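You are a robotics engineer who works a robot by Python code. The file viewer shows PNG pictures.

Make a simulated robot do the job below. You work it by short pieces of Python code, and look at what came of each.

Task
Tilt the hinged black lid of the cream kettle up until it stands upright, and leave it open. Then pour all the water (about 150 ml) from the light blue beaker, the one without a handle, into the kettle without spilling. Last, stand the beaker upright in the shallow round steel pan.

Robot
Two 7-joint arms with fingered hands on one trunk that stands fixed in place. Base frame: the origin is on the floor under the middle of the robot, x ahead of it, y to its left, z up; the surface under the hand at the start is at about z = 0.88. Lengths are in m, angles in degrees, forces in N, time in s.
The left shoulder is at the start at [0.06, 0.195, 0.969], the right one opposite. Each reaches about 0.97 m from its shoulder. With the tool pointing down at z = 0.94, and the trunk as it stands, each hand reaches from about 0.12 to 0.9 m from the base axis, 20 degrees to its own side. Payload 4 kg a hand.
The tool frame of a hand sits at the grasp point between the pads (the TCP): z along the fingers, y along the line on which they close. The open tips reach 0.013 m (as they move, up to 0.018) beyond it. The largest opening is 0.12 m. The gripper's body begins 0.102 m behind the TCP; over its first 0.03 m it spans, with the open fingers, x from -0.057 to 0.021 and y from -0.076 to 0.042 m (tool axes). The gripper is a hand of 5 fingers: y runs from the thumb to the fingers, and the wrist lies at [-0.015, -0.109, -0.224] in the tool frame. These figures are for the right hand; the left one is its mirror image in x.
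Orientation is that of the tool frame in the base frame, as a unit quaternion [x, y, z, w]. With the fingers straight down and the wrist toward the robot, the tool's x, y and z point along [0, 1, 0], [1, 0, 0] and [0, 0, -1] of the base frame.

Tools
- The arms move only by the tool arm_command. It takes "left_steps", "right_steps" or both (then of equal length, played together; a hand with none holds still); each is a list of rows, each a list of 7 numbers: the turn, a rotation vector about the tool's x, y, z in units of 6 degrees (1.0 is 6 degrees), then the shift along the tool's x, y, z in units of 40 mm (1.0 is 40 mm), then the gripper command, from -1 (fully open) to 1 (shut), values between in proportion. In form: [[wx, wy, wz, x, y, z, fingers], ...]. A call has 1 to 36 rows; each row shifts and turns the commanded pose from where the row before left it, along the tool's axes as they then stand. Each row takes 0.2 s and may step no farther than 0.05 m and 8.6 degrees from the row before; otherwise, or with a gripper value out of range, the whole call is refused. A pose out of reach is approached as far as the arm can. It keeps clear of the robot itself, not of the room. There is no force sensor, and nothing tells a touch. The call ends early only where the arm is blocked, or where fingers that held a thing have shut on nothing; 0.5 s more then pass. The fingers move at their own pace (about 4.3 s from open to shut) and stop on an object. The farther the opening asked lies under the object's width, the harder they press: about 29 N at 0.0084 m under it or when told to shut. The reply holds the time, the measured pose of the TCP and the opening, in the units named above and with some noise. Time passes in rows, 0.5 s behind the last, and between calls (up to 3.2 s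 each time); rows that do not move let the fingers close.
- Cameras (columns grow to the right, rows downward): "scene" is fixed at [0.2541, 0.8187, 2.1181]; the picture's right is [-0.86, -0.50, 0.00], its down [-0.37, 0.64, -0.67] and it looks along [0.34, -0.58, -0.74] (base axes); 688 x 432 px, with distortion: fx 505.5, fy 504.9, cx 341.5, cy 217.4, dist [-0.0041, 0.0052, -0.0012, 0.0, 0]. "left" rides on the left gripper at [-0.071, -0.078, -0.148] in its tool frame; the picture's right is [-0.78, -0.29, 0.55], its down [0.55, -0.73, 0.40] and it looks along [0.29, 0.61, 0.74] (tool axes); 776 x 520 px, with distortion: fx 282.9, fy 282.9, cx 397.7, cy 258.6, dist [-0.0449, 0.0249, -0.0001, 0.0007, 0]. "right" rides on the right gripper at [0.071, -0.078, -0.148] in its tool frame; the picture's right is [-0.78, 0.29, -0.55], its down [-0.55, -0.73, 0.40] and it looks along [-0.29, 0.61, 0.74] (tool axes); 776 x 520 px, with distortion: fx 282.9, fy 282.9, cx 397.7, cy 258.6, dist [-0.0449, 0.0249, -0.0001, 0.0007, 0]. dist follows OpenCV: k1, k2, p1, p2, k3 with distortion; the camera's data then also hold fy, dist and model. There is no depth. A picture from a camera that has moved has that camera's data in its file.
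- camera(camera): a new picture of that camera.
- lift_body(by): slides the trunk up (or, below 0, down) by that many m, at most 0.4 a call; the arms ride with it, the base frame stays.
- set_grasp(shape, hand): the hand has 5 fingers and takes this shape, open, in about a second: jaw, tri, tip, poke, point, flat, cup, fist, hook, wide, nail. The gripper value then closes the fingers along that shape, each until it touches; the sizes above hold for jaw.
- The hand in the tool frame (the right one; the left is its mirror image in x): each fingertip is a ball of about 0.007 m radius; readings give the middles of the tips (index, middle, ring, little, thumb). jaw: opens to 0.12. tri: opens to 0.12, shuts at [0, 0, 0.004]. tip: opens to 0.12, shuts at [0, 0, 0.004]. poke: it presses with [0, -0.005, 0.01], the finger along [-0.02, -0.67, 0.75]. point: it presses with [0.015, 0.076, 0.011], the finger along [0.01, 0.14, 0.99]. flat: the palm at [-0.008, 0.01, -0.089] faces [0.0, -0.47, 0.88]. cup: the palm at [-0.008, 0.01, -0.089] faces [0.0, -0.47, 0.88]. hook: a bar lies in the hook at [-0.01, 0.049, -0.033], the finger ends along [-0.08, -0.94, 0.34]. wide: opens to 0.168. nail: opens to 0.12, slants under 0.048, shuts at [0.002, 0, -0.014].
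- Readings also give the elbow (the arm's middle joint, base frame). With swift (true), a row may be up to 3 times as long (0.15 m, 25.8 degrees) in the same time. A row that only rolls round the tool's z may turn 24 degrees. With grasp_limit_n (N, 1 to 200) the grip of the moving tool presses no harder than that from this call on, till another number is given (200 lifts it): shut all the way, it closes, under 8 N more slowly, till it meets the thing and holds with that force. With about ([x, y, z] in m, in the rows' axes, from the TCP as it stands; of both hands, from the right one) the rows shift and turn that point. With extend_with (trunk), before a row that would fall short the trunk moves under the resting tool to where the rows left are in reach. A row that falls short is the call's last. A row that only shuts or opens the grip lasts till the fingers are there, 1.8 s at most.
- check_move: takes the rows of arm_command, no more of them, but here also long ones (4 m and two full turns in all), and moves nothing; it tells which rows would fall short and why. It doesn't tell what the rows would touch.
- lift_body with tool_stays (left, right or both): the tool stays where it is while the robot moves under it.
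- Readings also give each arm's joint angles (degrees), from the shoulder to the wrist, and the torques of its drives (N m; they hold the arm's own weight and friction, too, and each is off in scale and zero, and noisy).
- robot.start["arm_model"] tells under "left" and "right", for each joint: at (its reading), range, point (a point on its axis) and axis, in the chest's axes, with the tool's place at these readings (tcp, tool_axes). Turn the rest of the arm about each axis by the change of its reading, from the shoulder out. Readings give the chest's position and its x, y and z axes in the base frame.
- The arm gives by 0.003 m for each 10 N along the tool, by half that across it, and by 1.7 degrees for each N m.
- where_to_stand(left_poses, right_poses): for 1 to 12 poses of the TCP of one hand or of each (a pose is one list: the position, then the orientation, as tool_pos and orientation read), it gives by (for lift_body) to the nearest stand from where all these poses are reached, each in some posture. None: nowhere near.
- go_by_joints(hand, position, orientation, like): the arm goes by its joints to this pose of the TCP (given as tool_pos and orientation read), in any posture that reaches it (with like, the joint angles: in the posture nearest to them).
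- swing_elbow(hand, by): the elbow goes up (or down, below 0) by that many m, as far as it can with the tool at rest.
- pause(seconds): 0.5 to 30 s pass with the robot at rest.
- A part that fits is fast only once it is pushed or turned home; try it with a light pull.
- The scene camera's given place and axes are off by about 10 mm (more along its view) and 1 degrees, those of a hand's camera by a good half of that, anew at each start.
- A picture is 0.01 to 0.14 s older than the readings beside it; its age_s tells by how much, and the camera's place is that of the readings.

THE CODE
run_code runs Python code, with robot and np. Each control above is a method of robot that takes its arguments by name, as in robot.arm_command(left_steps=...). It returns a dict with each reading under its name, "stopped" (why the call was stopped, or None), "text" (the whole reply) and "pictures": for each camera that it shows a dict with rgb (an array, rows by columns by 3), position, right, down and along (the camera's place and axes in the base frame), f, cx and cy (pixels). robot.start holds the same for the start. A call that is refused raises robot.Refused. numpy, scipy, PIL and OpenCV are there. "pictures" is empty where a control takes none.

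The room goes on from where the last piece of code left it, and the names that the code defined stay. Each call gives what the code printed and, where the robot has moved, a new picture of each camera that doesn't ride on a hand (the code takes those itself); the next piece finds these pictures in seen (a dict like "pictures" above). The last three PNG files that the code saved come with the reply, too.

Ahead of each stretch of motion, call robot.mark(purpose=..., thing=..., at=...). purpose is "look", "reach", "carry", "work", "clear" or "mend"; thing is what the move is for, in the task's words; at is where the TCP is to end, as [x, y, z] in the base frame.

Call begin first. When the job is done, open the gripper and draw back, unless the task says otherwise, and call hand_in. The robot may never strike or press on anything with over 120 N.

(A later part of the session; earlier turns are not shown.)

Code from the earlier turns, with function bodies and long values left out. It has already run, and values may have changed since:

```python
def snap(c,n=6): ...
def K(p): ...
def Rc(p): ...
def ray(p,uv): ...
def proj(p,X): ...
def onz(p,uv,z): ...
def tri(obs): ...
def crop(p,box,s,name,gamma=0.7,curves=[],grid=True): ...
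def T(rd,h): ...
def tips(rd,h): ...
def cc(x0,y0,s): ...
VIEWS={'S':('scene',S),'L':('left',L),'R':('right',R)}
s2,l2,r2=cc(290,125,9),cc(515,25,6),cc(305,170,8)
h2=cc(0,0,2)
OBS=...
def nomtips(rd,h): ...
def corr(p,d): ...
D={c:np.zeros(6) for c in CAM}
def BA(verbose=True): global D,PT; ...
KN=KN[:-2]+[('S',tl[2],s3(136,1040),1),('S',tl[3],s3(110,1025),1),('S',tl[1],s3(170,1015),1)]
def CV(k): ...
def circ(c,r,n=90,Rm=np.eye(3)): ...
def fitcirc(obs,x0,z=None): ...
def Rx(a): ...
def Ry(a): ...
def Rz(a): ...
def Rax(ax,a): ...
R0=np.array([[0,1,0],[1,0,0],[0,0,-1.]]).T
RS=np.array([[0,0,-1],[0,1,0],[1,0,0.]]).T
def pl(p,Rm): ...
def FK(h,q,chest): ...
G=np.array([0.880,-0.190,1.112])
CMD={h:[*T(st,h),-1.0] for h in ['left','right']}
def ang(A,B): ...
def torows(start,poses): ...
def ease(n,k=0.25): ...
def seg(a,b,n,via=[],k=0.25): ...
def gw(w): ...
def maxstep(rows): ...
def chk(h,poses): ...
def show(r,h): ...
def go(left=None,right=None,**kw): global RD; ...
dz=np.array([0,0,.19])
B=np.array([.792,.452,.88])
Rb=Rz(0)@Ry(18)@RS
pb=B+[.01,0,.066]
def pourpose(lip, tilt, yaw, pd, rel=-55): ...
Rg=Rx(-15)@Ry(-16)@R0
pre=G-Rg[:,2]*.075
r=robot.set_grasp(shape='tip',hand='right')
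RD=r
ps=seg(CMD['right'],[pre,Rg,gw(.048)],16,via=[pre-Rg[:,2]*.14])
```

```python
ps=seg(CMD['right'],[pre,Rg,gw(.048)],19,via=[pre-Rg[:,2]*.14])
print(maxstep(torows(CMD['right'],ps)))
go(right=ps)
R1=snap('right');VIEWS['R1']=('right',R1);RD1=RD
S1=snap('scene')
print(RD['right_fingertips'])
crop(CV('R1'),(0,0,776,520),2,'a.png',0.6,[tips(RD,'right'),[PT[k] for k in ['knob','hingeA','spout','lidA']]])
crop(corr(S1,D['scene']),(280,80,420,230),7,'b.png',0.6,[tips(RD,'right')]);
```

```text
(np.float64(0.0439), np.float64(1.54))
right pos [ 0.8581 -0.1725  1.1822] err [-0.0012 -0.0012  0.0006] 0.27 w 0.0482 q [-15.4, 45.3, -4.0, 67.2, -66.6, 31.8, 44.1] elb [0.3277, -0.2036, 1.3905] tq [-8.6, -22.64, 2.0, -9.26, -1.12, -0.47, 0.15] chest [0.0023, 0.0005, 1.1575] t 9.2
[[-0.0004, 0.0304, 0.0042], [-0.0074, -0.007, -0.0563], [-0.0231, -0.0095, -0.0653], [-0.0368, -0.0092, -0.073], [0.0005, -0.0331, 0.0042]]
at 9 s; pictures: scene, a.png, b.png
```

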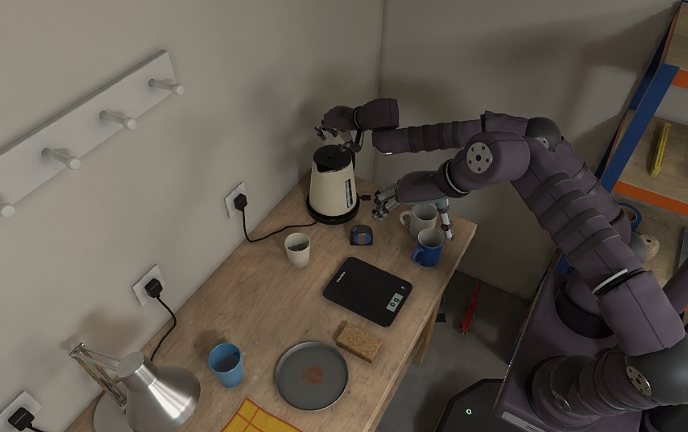

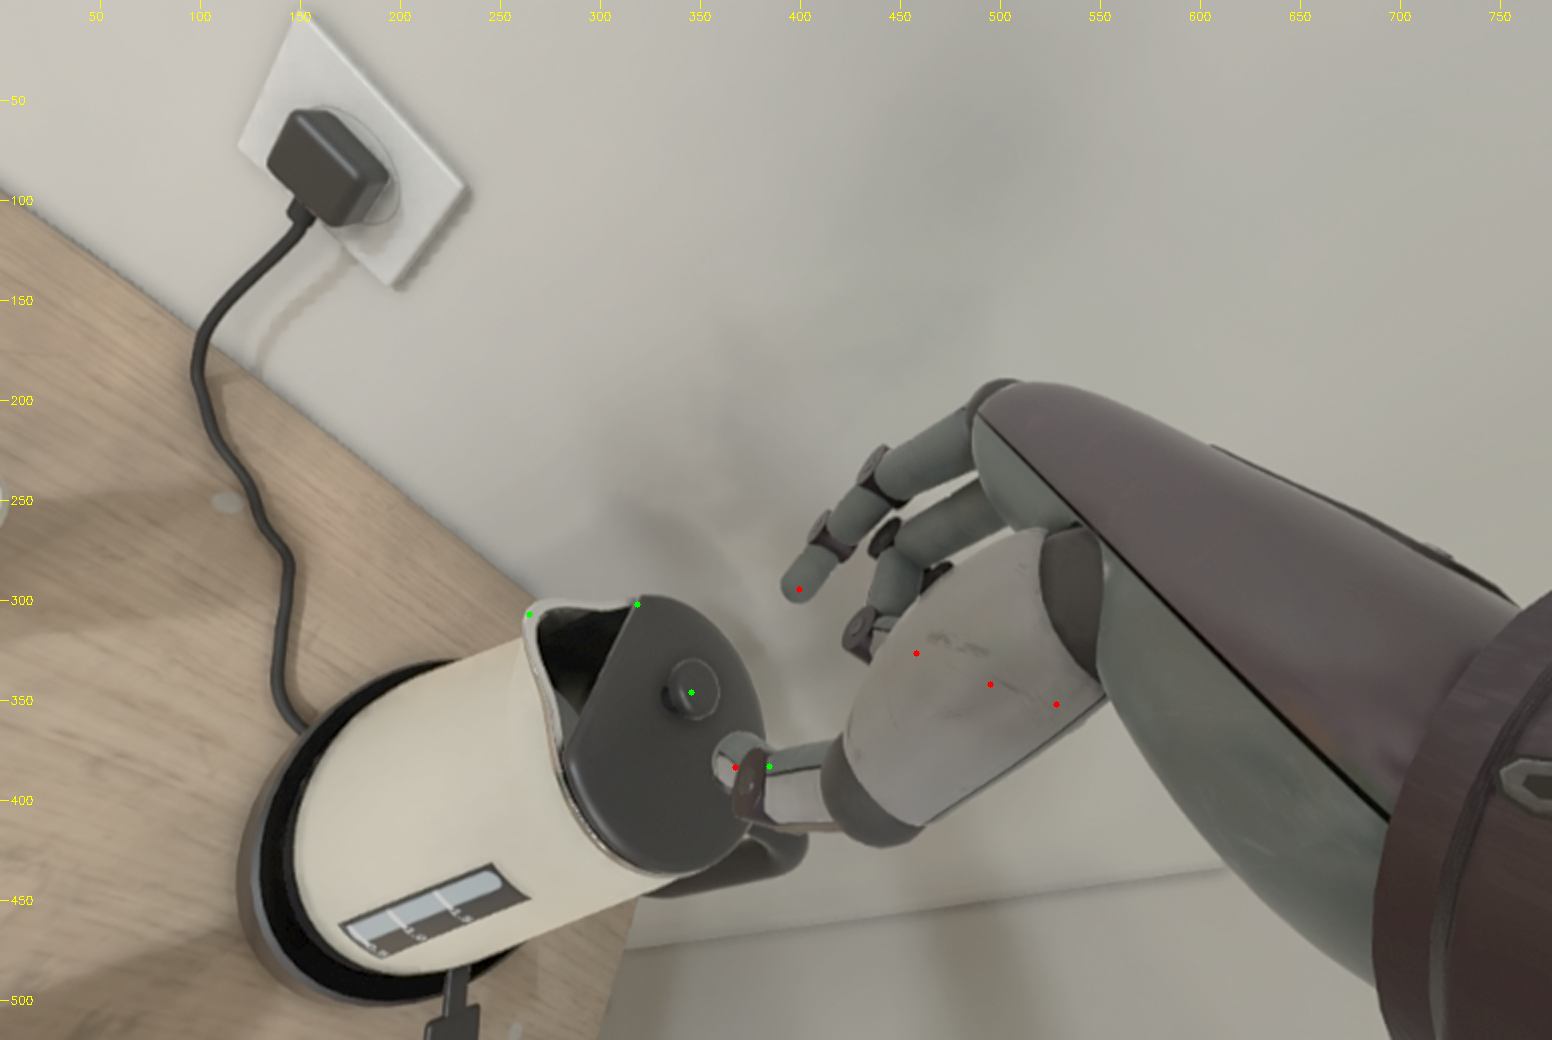

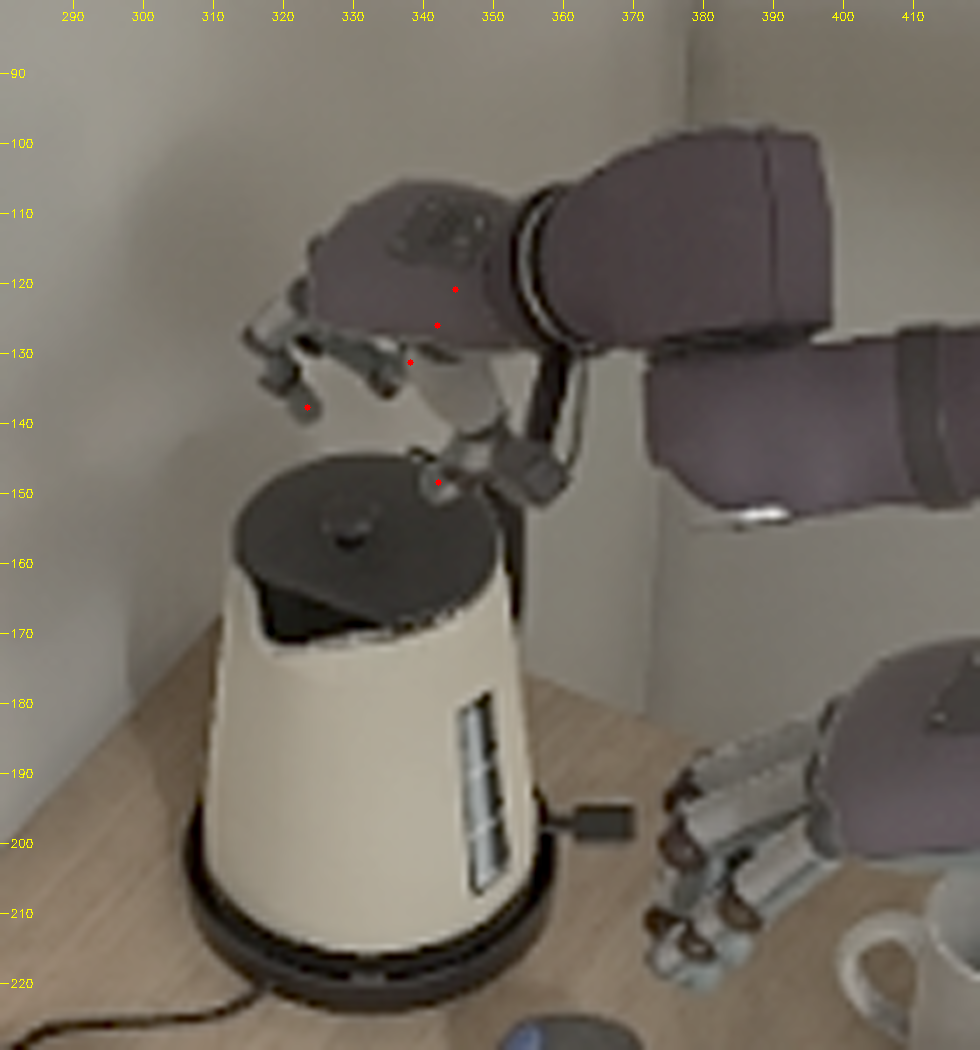

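```python
for k,uv in dict(t5=(227,502),w1=(492,863),w2=(531,898),w3=(381,959),w4=(338,925),spout=(527,607)).items(): OBS[k]['R1']=h2(*uv)
OBS['sock']=dict(S=h2(484,363),L=h2(880,238),R=h2(663,221),R1=h2(467,188))
s4=cc(280,80,7);t1=tips(RD1,'right')
KN+=[('S',t1[0],s4(305,407),.7),('S',t1[4],s4(438,485),.7),('R1',t1[0],h2(798,586),1),('R1',t1[4],h2(738,760),2)]
BA(False)
for k in ['knob','hingeA','spout','lidA','t1','sock']: print(k,PT[k])
q=dict(CV('R1'));q['rgb']=np.clip(q['rgb'].astype(float)*2.5,0,255).astype(np.uint8)
crop(q,(250,285,410,450),7,'a.png',0.9)
crop(q,(320,320,370,370),18,'b.png',0.9);
```

```text
table 0.8836690465893676
scene [ 0.601   0.0116 -0.2453] [ 0.0036 -0.0036  0.0098]
left [-0.0047 -0.3214 -0.5409] [ 0.0003 -0.0002 -0.002 ]
right [0.394  0.2267 0.4402] [ 0.0027 -0.0032 -0.0038]
knob [ 0.8813 -0.1888  1.1197]
hingeA [ 0.8917 -0.2615  1.0998]
spout [ 0.8799 -0.1201  1.0959]
lidA [ 0.9164 -0.1587  1.1005]
t1 [0.7342 0.4253 0.8836]
sock [1.0463 0.0287 1.1015]
at 9 s; pictures: a.png, b.png
```

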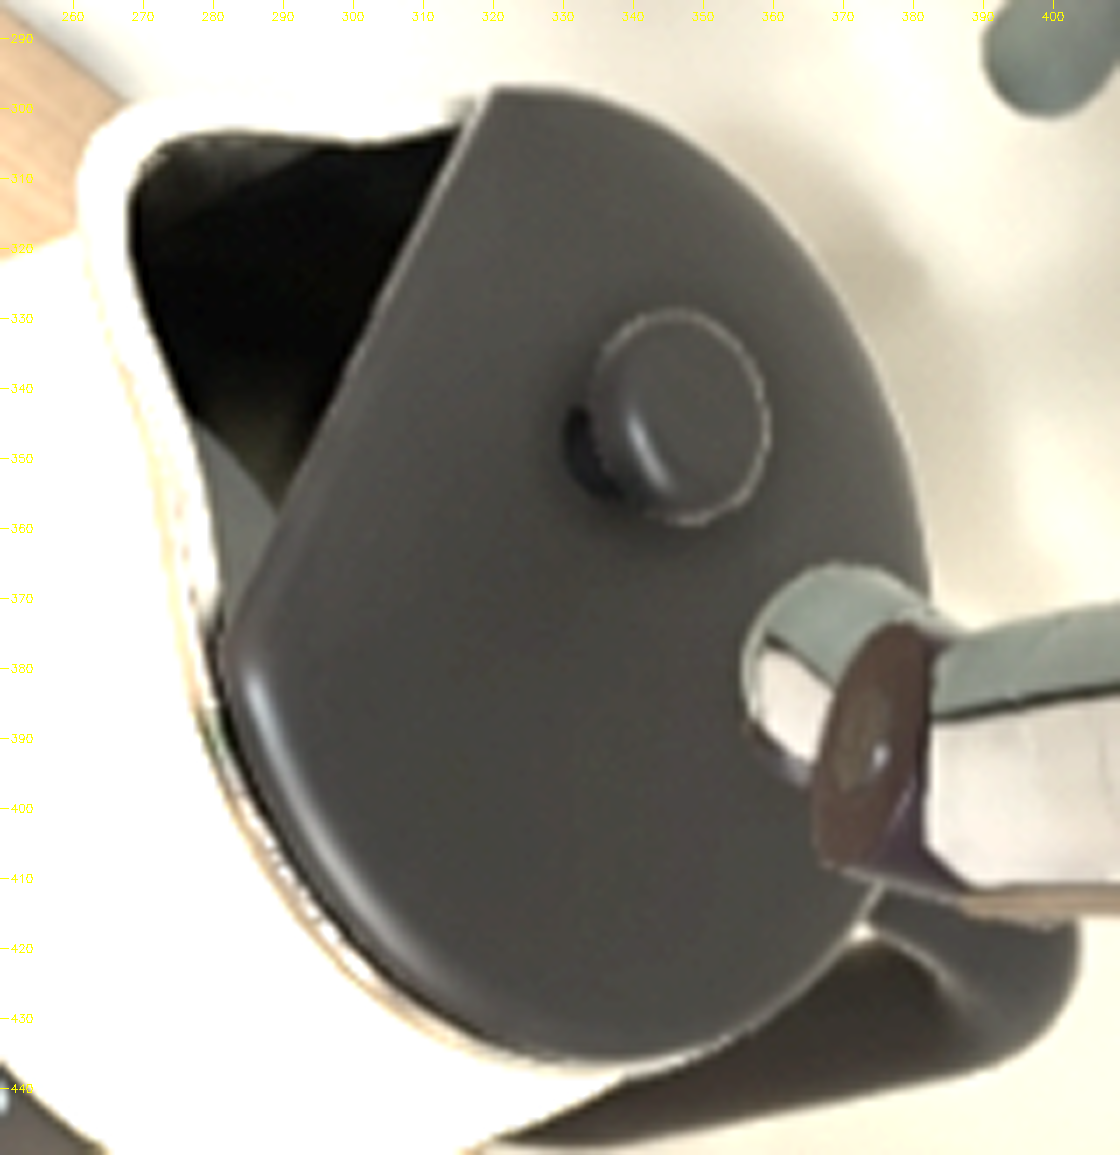

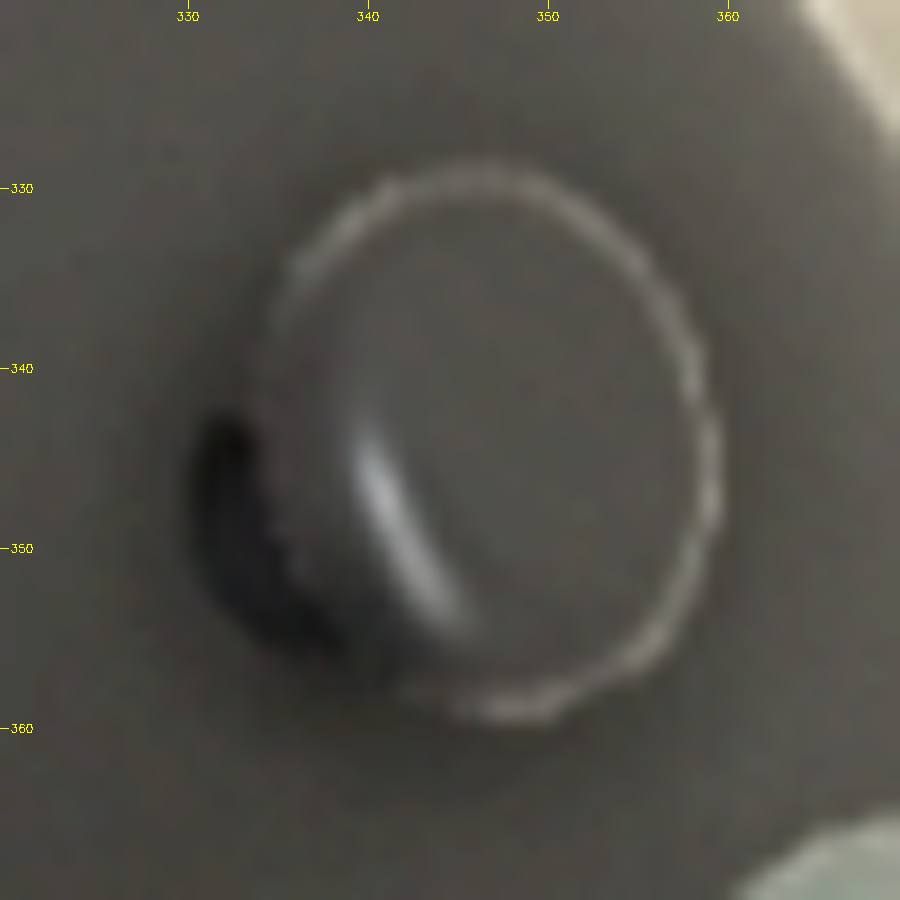

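```python
r5,r6=cc(250,285,7),cc(320,320,18)
OBS['knob']['R1']=r6(486,443);OBS['lidA']['R1']=r5(492,88);del OBS['spout']['R1']
BA(True)
Sc,Lc,Rr,Q1=CV('S'),CV('L'),CV('R'),CV('R1')
x,e=fitcirc([(Sc,[s2(*a) for a in [(212,285),(260,212),(380,177),(500,213),(552,290)]]),
 (Lc,[l2(*a) for a in [(200,277),(320,197),(450,168),(530,190),(552,250)]]),
 (Rr,[r2(*a) for a in [(620,132),(720,200),(786,340),(750,430),(670,458)]]),
 (Q1,[r5(*a) for a in [(560,87),(700,145),(830,280),(910,460),(830,960),(700,1045),(600,1062),(450,1018),(330,910),(250,780)]])],[.87,-.2,1.1,.06]);print('lid',x,e)
a,b=onz(Q1,r5(470,128),x[2]),onz(Q1,r5(270,535),x[2]);print(a,b,np.degrees(np.arctan2(*(a-b)[[1,0]])))
print('knob',fitcirc([(Q1,[r6(*a) for a in [(470,170),(640,260),(715,450),(650,660),(520,718),(300,270),(255,420)]])],[.88,-.19,1.12,.012],z=PT['knob'][2]))
for z in [1.1,1.103,1.106]:print('stem',fitcirc([(Q1,[r6(*a) for a in [(205,415),(185,490),(205,570),(260,630),(330,660)]])],[.88,-.19,1.12,.007],z=z))
print(onz(Lc,l2(565,176),PT['hingeA'][2]),onz(Rr,r2(770,432),PT['hingeA'][2]))
```

```text
t1 [0.7343 0.4254 0.8834] [[0.2, -0.0], [-0.4, 0.2], [0.1, -0.0]]
t2 [0.8014 0.3867 0.8833] [[0.1, -0.1], [-0.0, 0.1], [0.0, -0.1]]
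t3 [0.7911 0.3435 0.8834] [[-0.1, -0.0], [0.1, 0.2], [0.1, 0.0]]
t4 [0.6948 0.2455 0.8835] [[-0.1, 0.1], [-0.1, 0.2], [0.2, 0.1]]
t5 [0.966  0.0044 0.8835] [[-0.2, 0.3], [0.2, 0.1], [-0.1, 0.1], [0.1, 0.0]]
t6 [0.4344 0.0396 0.8833] [[0.6, -0.3], [-0.1, -0.2], [-0.2, -0.1]]
t7 [0.5086 0.3361 0.8834] [[-0.0, 0.0], [0.0, 0.0]]
d1 [0.5363 0.0804 0.9018] [[-0.2, -0.3], [-0.0, 0.5], [0.2, -0.1]]
d2 [0.5363 0.0195 0.9011] [[-0.1, -0.0], [0.0, -0.1], [-0.1, 0.1]]
d3 [0.5128 0.0188 0.9005] [[-0.1, 0.2], [0.3, -0.1], [-0.1, -0.2]]
d4 [0.5121 0.0802 0.901 ] [[-0.0, -0.2], [-0.4, 0.1], [0.0, 0.3]]
logo [0.6996 0.0512 0.9022] [[0.0, -0.0], [-0.1, 0.0], [0.0, 0.0]]
T [ 0.525  -0.0046  0.9045] [[-0.0, 0.1], [0.1, -0.1], [-0.0, -0.1]]
cloth [0.7224 0.478  0.8842] [[-0.0, -0.0], [0.0, 0.0]]
led [ 0.2192 -0.0586  0.2706] [[0.1, 0.0], [-0.0, -0.3], [-0.1, 0.2]]
estop [0.2197 0.0592 0.2776] [[-0.0, -0.1], [-0.0, 0.1]]
w1 [ 0.8194 -0.1779  1.0421] [[-0.0, 0.3], [0.1, -0.2], [0.1, -0.1], [-0.1, -0.0]]
w2 [ 0.8151 -0.1993  1.0415] [[-0.1, -0.4], [0.1, -0.1], [0.5, 0.1], [-0.3, -0.1]]
w3 [ 0.8023 -0.1979  0.9347] [[0.2, -0.4], [-0.2, 0.2], [0.2, 0.2], [-0.0, -0.0]]
w4 [ 0.8073 -0.1727  0.9355] [[-0.2, 0.1], [-0.1, -0.1], [-0.0, 0.0], [0.0, 0.1]]
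sw1 [ 0.7762 -0.2727  0.9241] [[-0.1, 0.3], [0.1, -0.3], [-0.2, -0.0]]
sw2 [ 0.7656 -0.2536  0.92  ] [[-0.0, 0.4], [0.2, -0.1], [-0.0, -0.3]]
knob [ 0.88   -0.1883  1.1201] [[0.2, -0.1], [0.1, 0.1], [-0.6, 0.4], [0.2, -0.2]]
hingeA [ 0.8919 -0.2616  1.0996] [[-0.0, 0.0], [0.1, 0.1], [0.1, -0.2]]
spout [ 0.8821 -0.1221  1.0943] [[-0.3, 0.2], [0.3, -0.2], [-0.2, -0.2]]
lidA [ 0.9181 -0.1583  1.1   ] [[-0.8, -0.7], [-0.2, 0.4], [-0.2, -0.6], [0.1, 0.6]]
sock [1.0464 0.0288 1.1014] [[0.2, -0.1], [-0.4, 0.1], [0.3, -0.5], [-0.1, 0.2]]
L [0.1 0.2] L [ 0.2 -0. ] L [ 0.2 -0.5] L [-1.8 -0.4] R [ 0.5 -0.4] R [-0.5 -0.4] R [-0.2 -0.8] R [ 1.7 -1.5] S [0.8 0.4] S [-0.1  0.1] S [ 0.2 -0.2] S [0.2 0.5] S [-0.5 -0. ] S [0.6 0.5] S [0.3 0.1] R1 [0.5 1. ] R1 [-1.2  1.9] 
table 0.8833837871272106
scene [ 0.5976  0.0106 -0.2483] [ 0.0036 -0.0036  0.0093]
left [-0.0079 -0.3214 -0.5422] [ 0.0003 -0.0002 -0.0021]
right [0.3852 0.2399 0.4356] [ 0.0026 -0.0033 -0.0039]
lid [ 0.8798 -0.2     1.0984  0.0589] [ 0.6 -0.  -0.4  0.1  0.   0.7 -0.3 -0.3 -0.   0.4  0.5  0.1  0.1  0.2 -0.7  0.5 -0.1 -0.7 -0.8 -0.3  0.7  0.4 -0.2 -0.2 -0.5]
[ 0.9124 -0.1583  1.0984] [ 0.8521 -0.158   1.0984] -0.3122009217523643
knob (array([ 0.8806, -0.1886,  1.1158,  0.0133]), array([ 1. , -0.8, -0.9,  0.4,  0.5,  0.4, -1.3]))
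stem (array([ 0.8863, -0.1931,  1.1255,  0.0072]), array([ 0.1, -0.2, -0.1,  0.3, -0.1]))
stem (array([ 0.884 , -0.1912,  1.1255,  0.0071]), array([ 0.1, -0.2, -0.1,  0.3, -0.1]))
stem (array([ 0.8816, -0.1892,  1.12  ,  0.007 ]), array([ 0.1, -0.2, -0.1,  0.3, -0.1]))
[ 0.8638 -0.2643  1.0996] [ 0.8632 -0.2608  1.0996]
at 9 s; pictures: none, as the robot has not moved
```

```python
KNOB=np.array([.8803,-.1885,1.120]);H=np.array([.878,-.262,1.0996]);HA=Rz(-1)@[1,0,0]
CMD['right'][0]=np.array(RD['right_tool_pos'])
Rg=Rz(-1)@Rx(-15)@Ry(-14)@R0
G=KNOB+[0,0,.001]-Rg@[0,-.001,.0042]
robot.mark(purpose='reach',thing='knob of the hinged black lid of the cream kettle',at=G.tolist())
ps=seg(CMD['right'],[G,Rg,gw(.038)],8,k=.35)
for a in ps: a[2]=gw(.038)
go(right=ps)
def lookR(name,box=(300,250,480,430),s=6,extra=[]):
    p=snap('right');VIEWS[name]=('right',p)
    q=dict(CV(name));q['rgb']=np.clip(q['rgb'].astype(float)*1.8,0,255).astype(np.uint8)
    crop(q,box,s,'a.png',0.8,[tips(RD,'right')[[0,4]]]+extra)
    VIEWS['S'+name]=('scene',snap('scene'))
    crop(CV('S'+name),(290,90,400,230),8,'b.png',0.55,[tips(RD,'right')[[0,4]]]+extra)
    VIEWS['L'+name]=('left',snap('left'))
    crop(CV('L'+name),(500,0,680,190),6,'c.png',0.55,[tips(RD,'right')[[0,4]]]+extra)
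lookR('R2',extra=[[KNOB]]);print(tips(RD,'right'))
```

```text
right pos [ 0.8816 -0.1877  1.1248] err [ 0.0013 -0.0003 -0.0004] 0.41 w 0.0374 q [-12.7, 52.7, -4.6, 61.1, -66.0, 30.9, 44.2] elb [0.3554, -0.1981, 1.3491] tq [-8.81, -23.69, 1.7, -9.41, -1.14, -0.62, 0.14] chest [0.0024, 0.0005, 1.1575] t 11.1
[[ 0.9074 -0.188   1.1261]
 [ 0.8612 -0.1813  1.1772]
 [ 0.8561 -0.1937  1.1896]
 [ 0.8542 -0.2049  1.2004]
 [ 0.8562 -0.1891  1.1145]]
at 11 s; pictures: scene, a.png, b.png, c.png
```

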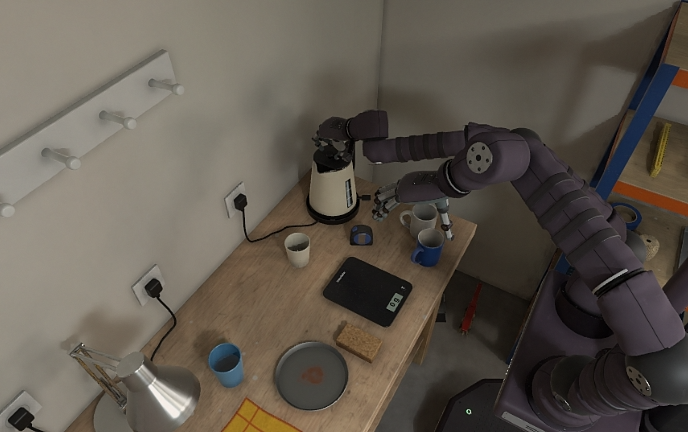

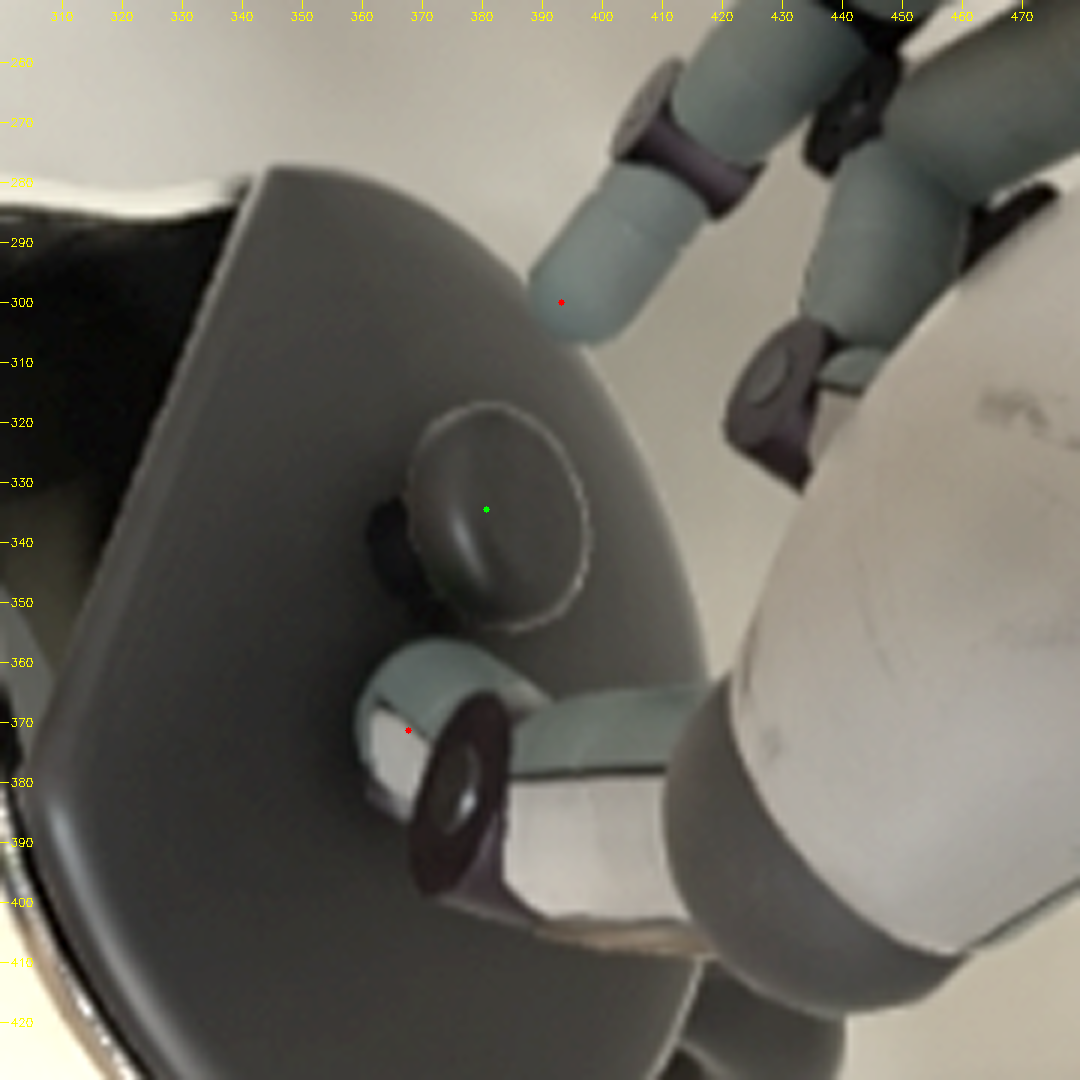

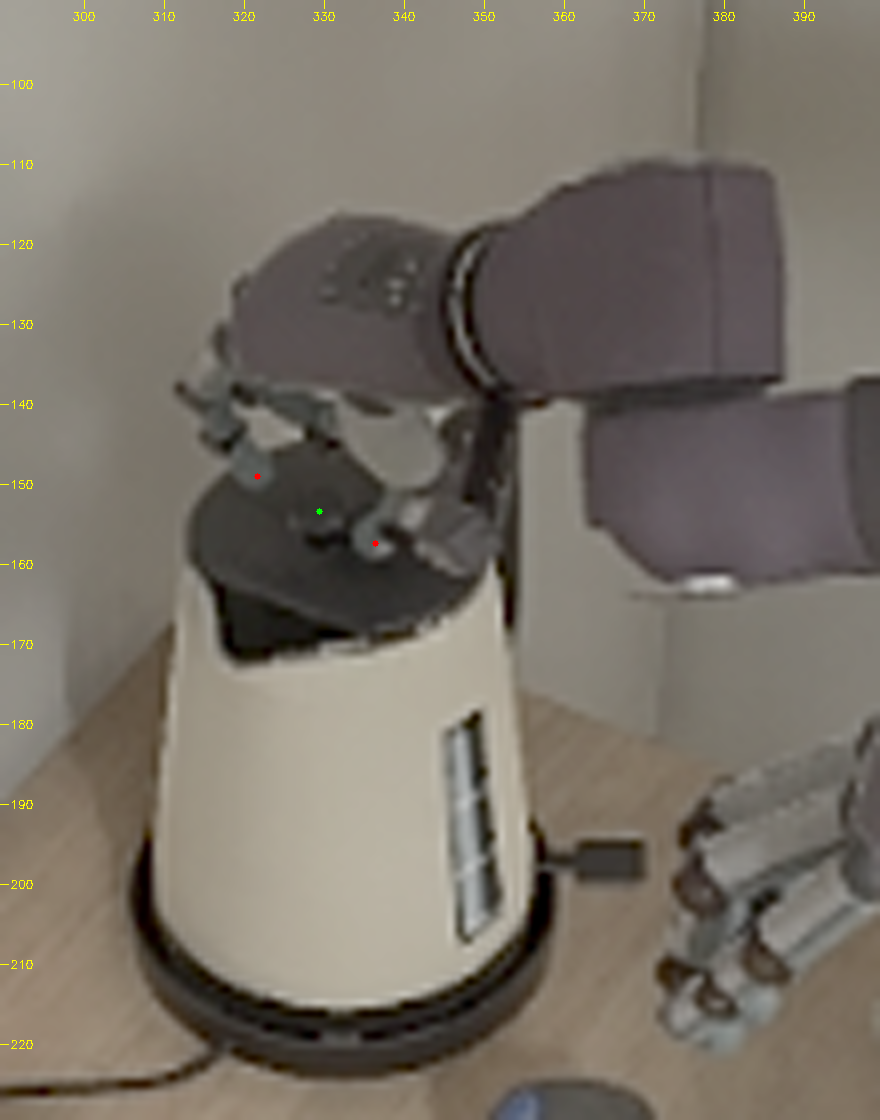

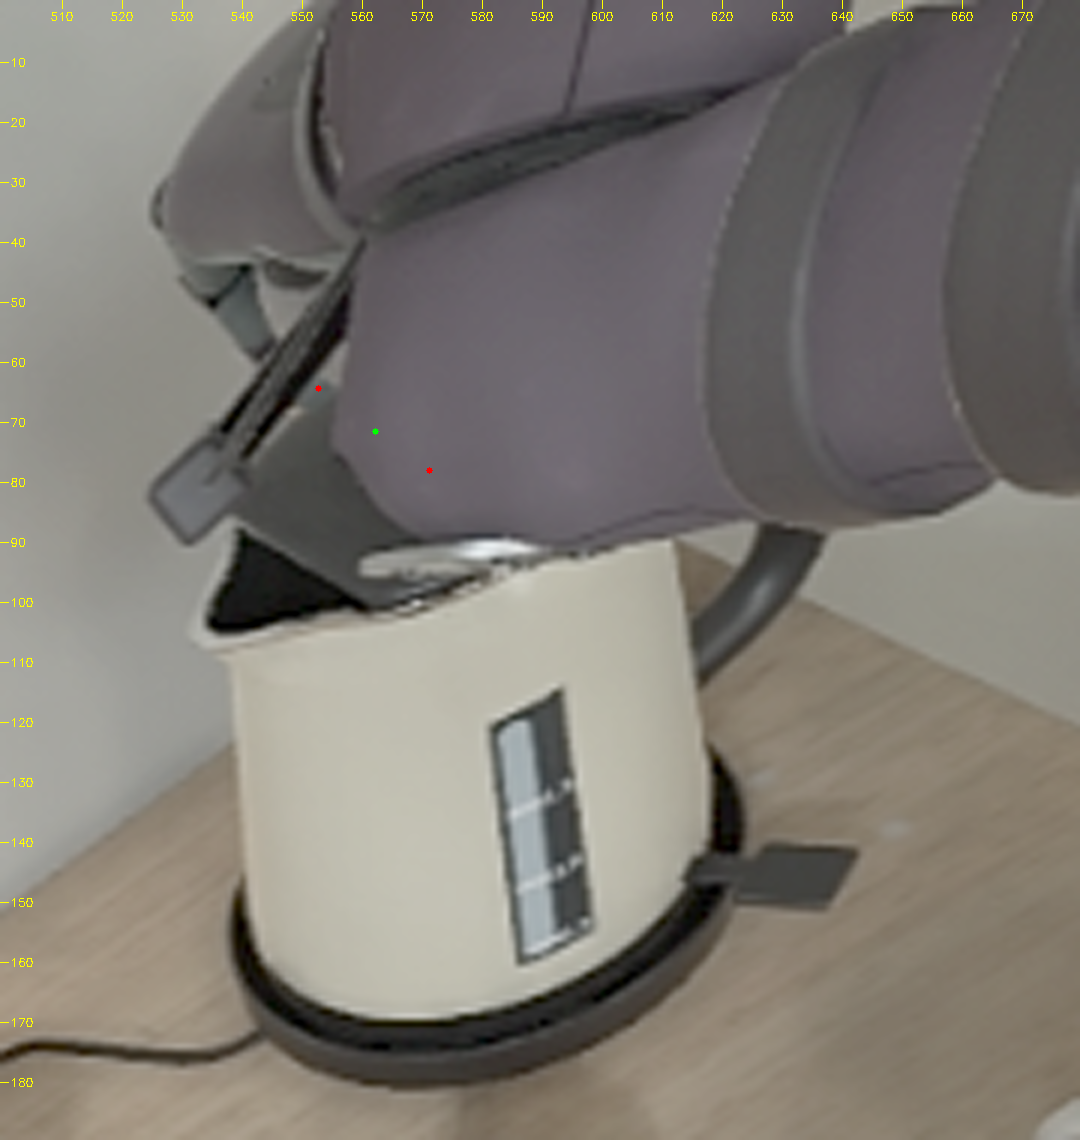

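```python
p=CMD['right'][0]+[-.001,0,-.0007]
go(right=[[p,Rg,gw(.03)],[p,Rg,gw(.005)]],grasp_limit_n=12)
lookR('R3',extra=[[KNOB]]);print(tips(RD,'right'),RD['right_fingertips'])
```

```text
right pos [ 0.8792 -0.1875  1.122 ] err [-0.0001 -0.0001 -0.0025] 0.41 w 0.0201 q [-13.0, 52.3, -5.4, 62.2, -66.4, 30.2, 45.2] elb [0.354, -0.1979, 1.3534] tq [-9.74, -25.07, 2.21, -10.04, -1.26, -0.96, 0.16] chest [0.0023, 0.0004, 1.1575] t 12.6
[[ 0.8943 -0.187   1.1229]
 [ 0.8565 -0.179   1.1848]
 [ 0.8515 -0.1918  1.1966]
 [ 0.8507 -0.2026  1.2042]
 [ 0.8633 -0.189   1.1155]] [[0.0006, 0.0149, 0.0027], [-0.0085, -0.0066, -0.0664], [-0.0241, -0.0092, -0.0754], [-0.0365, -0.0086, -0.08], [-0.0001, -0.017, 0.0026]]
at 13 s; pictures: scene, a.png, b.png, c.png
```

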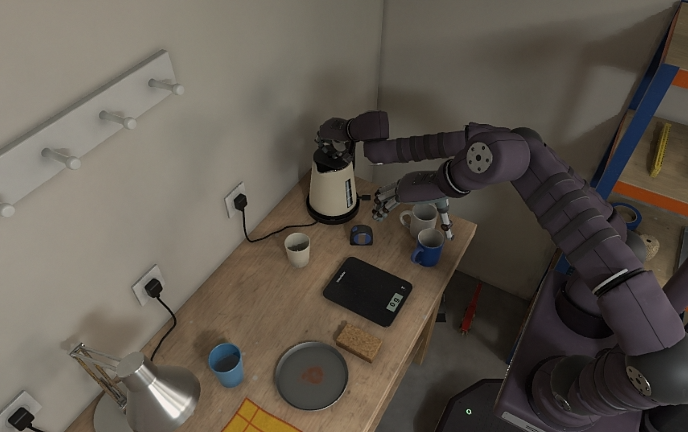

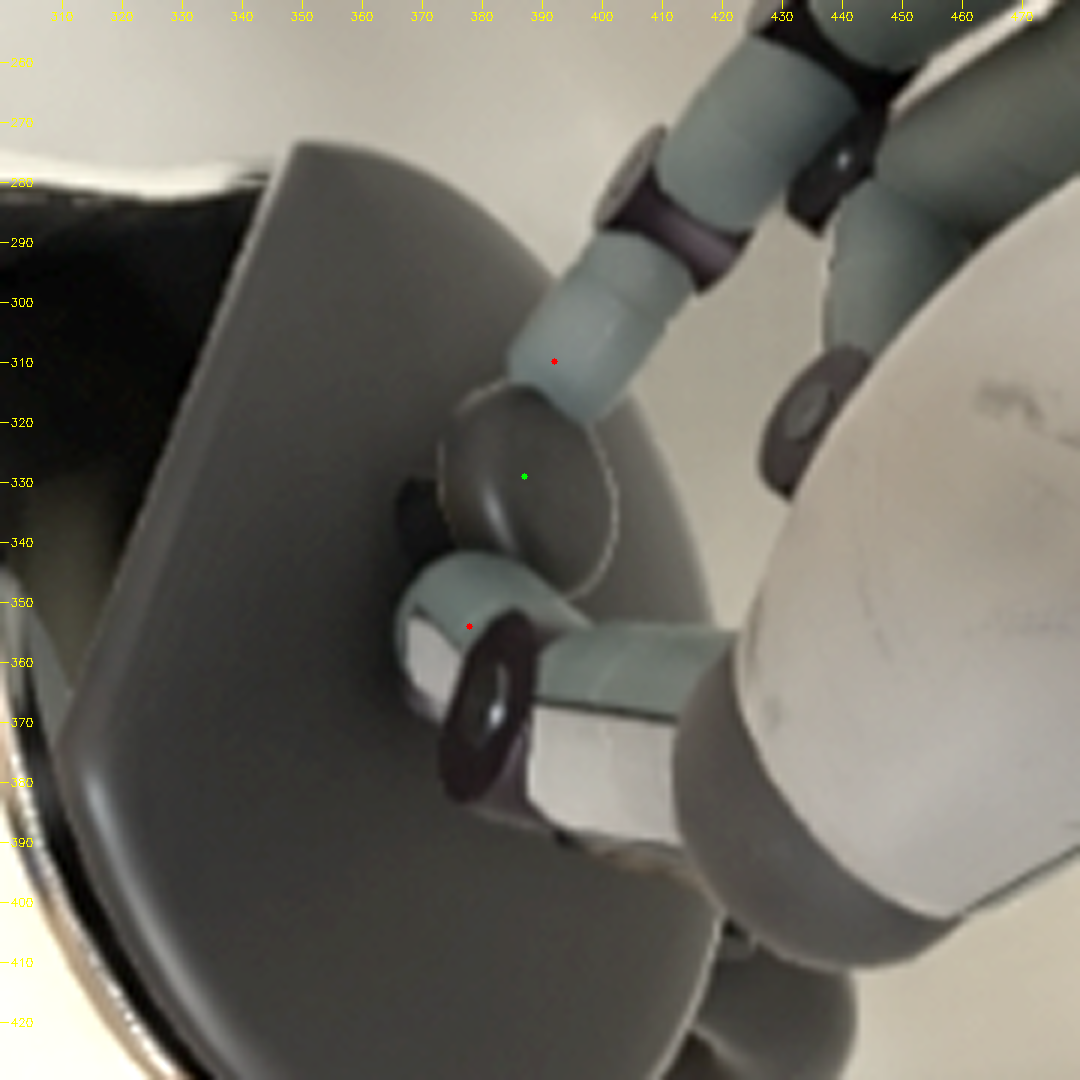

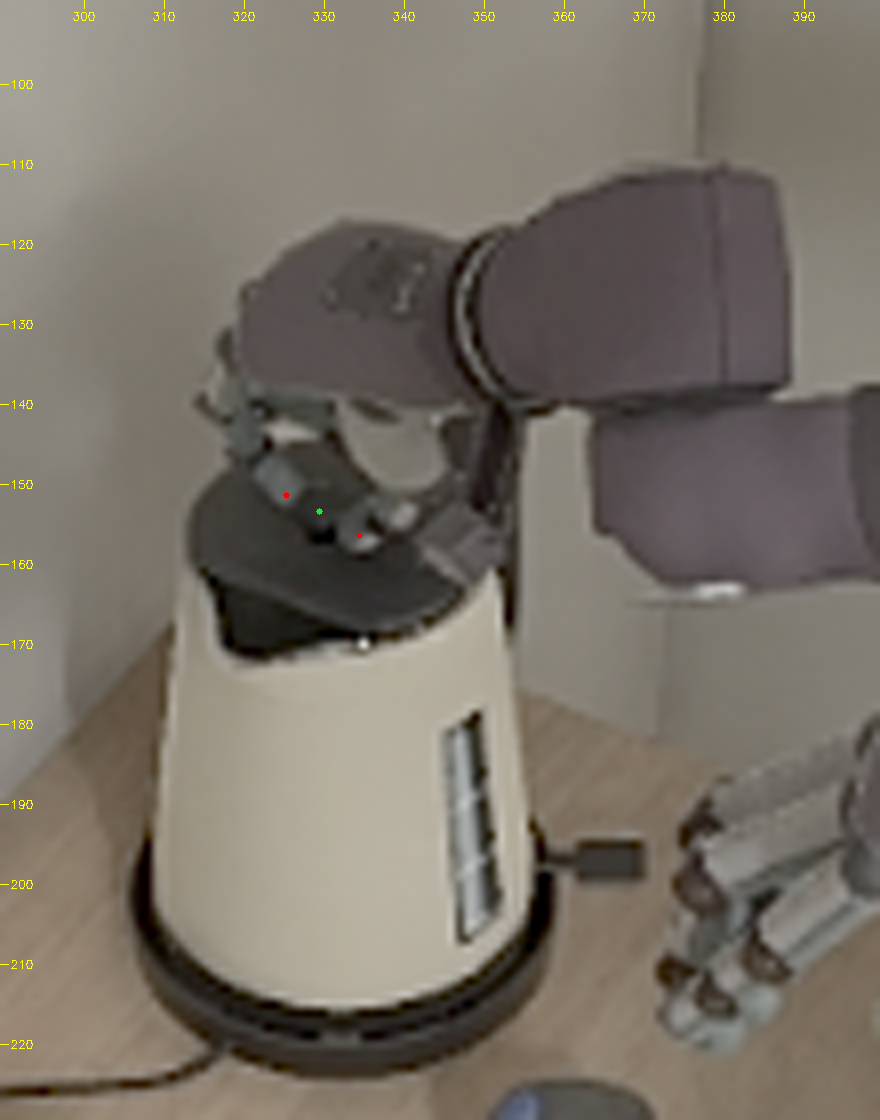

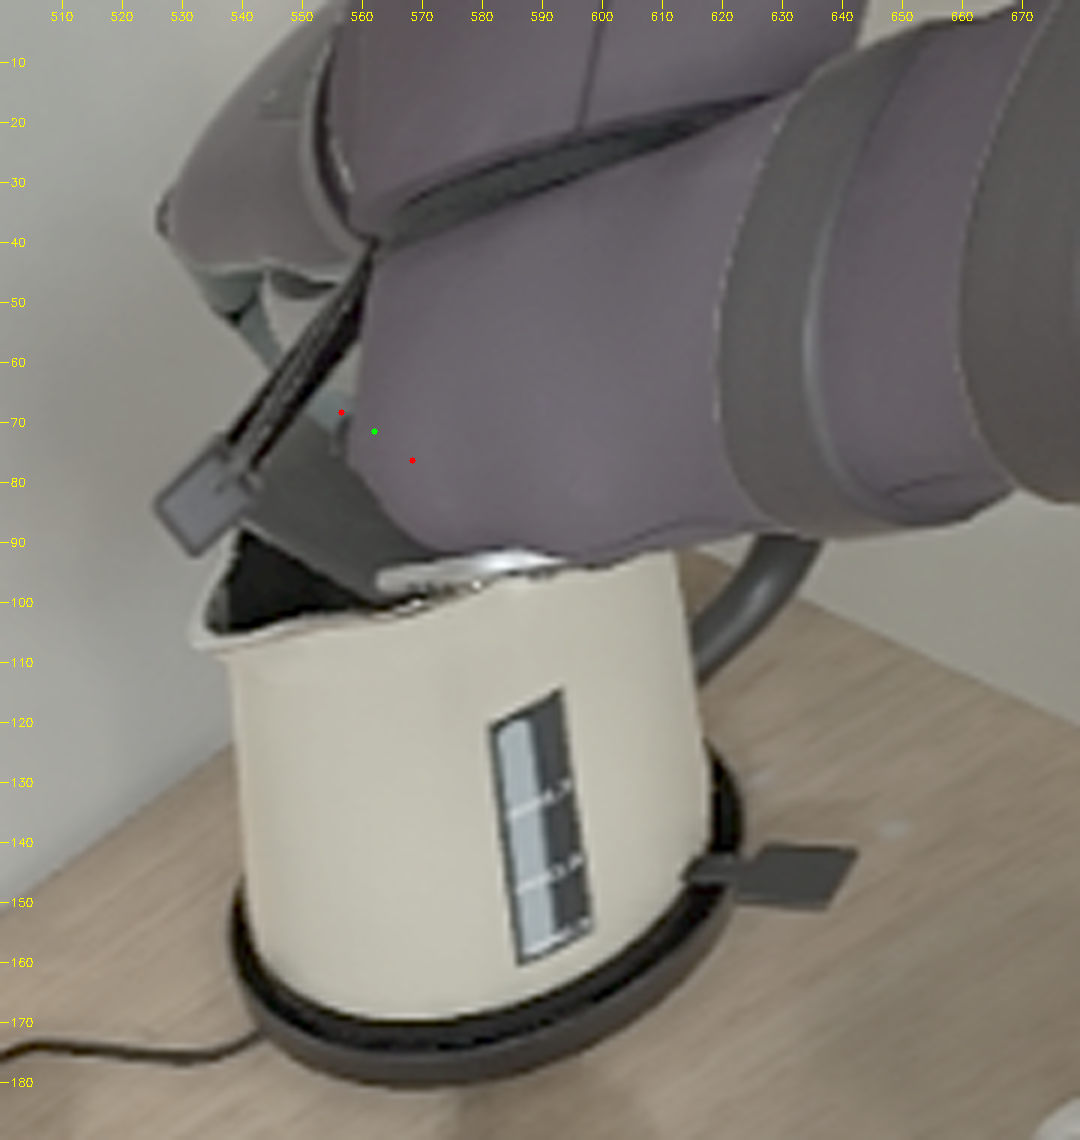

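```python
G0,Rg0,gk=CMD['right'];Hc=H+[0,0,.001]
def lidpose(a): Q=Rax(HA,a);return [Hc+Q@(G0-Hc),Q@Rg0,gk]
chk('right',[lidpose(a) for a in range(5,106,5)])
robot.mark(purpose='work',thing='hinged black lid of the cream kettle',at=lidpose(92)[0].tolist())
go(right=[lidpose(50*s) for s in ease(12,.2)])
LID=circ([.8798,-.2,1.0984],.0589,70);LID=LID[LID[:,1]<-.158]
def lidat(a,X=None): X=LID if X is None else np.atleast_2d(X);return H+(X-H)@Rax(HA,a).T
lookR('R4',box=(250,230,490,470),s=4,extra=[lidat(50,KNOB),lidat(50),[PT[k] for k in ['w1','w2','w3','w4','spout','sw1']]]);print(RD['right_fingertips'])
```

```text
21 (np.float64(0.0068), np.float64(5.0)) every row is in reach
right fingertips at the last pose, as now bent (base frame): [[0.894, -0.304, 1.167], [0.855, -0.365, 1.159], [0.85, -0.374, 1.143], [0.849, -0.378, 1.13], [0.863, -0.296, 1.167]]
right pos [ 0.8797 -0.2333  1.1705] err [ 0.0012 -0.001  -0.0026] 0.42 w 0.0198 q [17.6, 52.3, 38.4, 47.6, -28.8, 34.3, 17.6] elb [0.3471, -0.3235, 1.3139] tq [-10.39, -26.94, 7.8, -7.24, -0.26, -1.57, 0.19] chest [0.003, -0.0004, 1.1564] t 15.5
[[0.0006, 0.0149, 0.0027], [-0.0091, -0.0038, -0.0699], [-0.024, -0.0057, -0.0781], [-0.0379, -0.0072, -0.0843], [-0.0005, -0.0173, 0.0028]]
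at 15 s; pictures: scene, a.png, b.png, c.png
```

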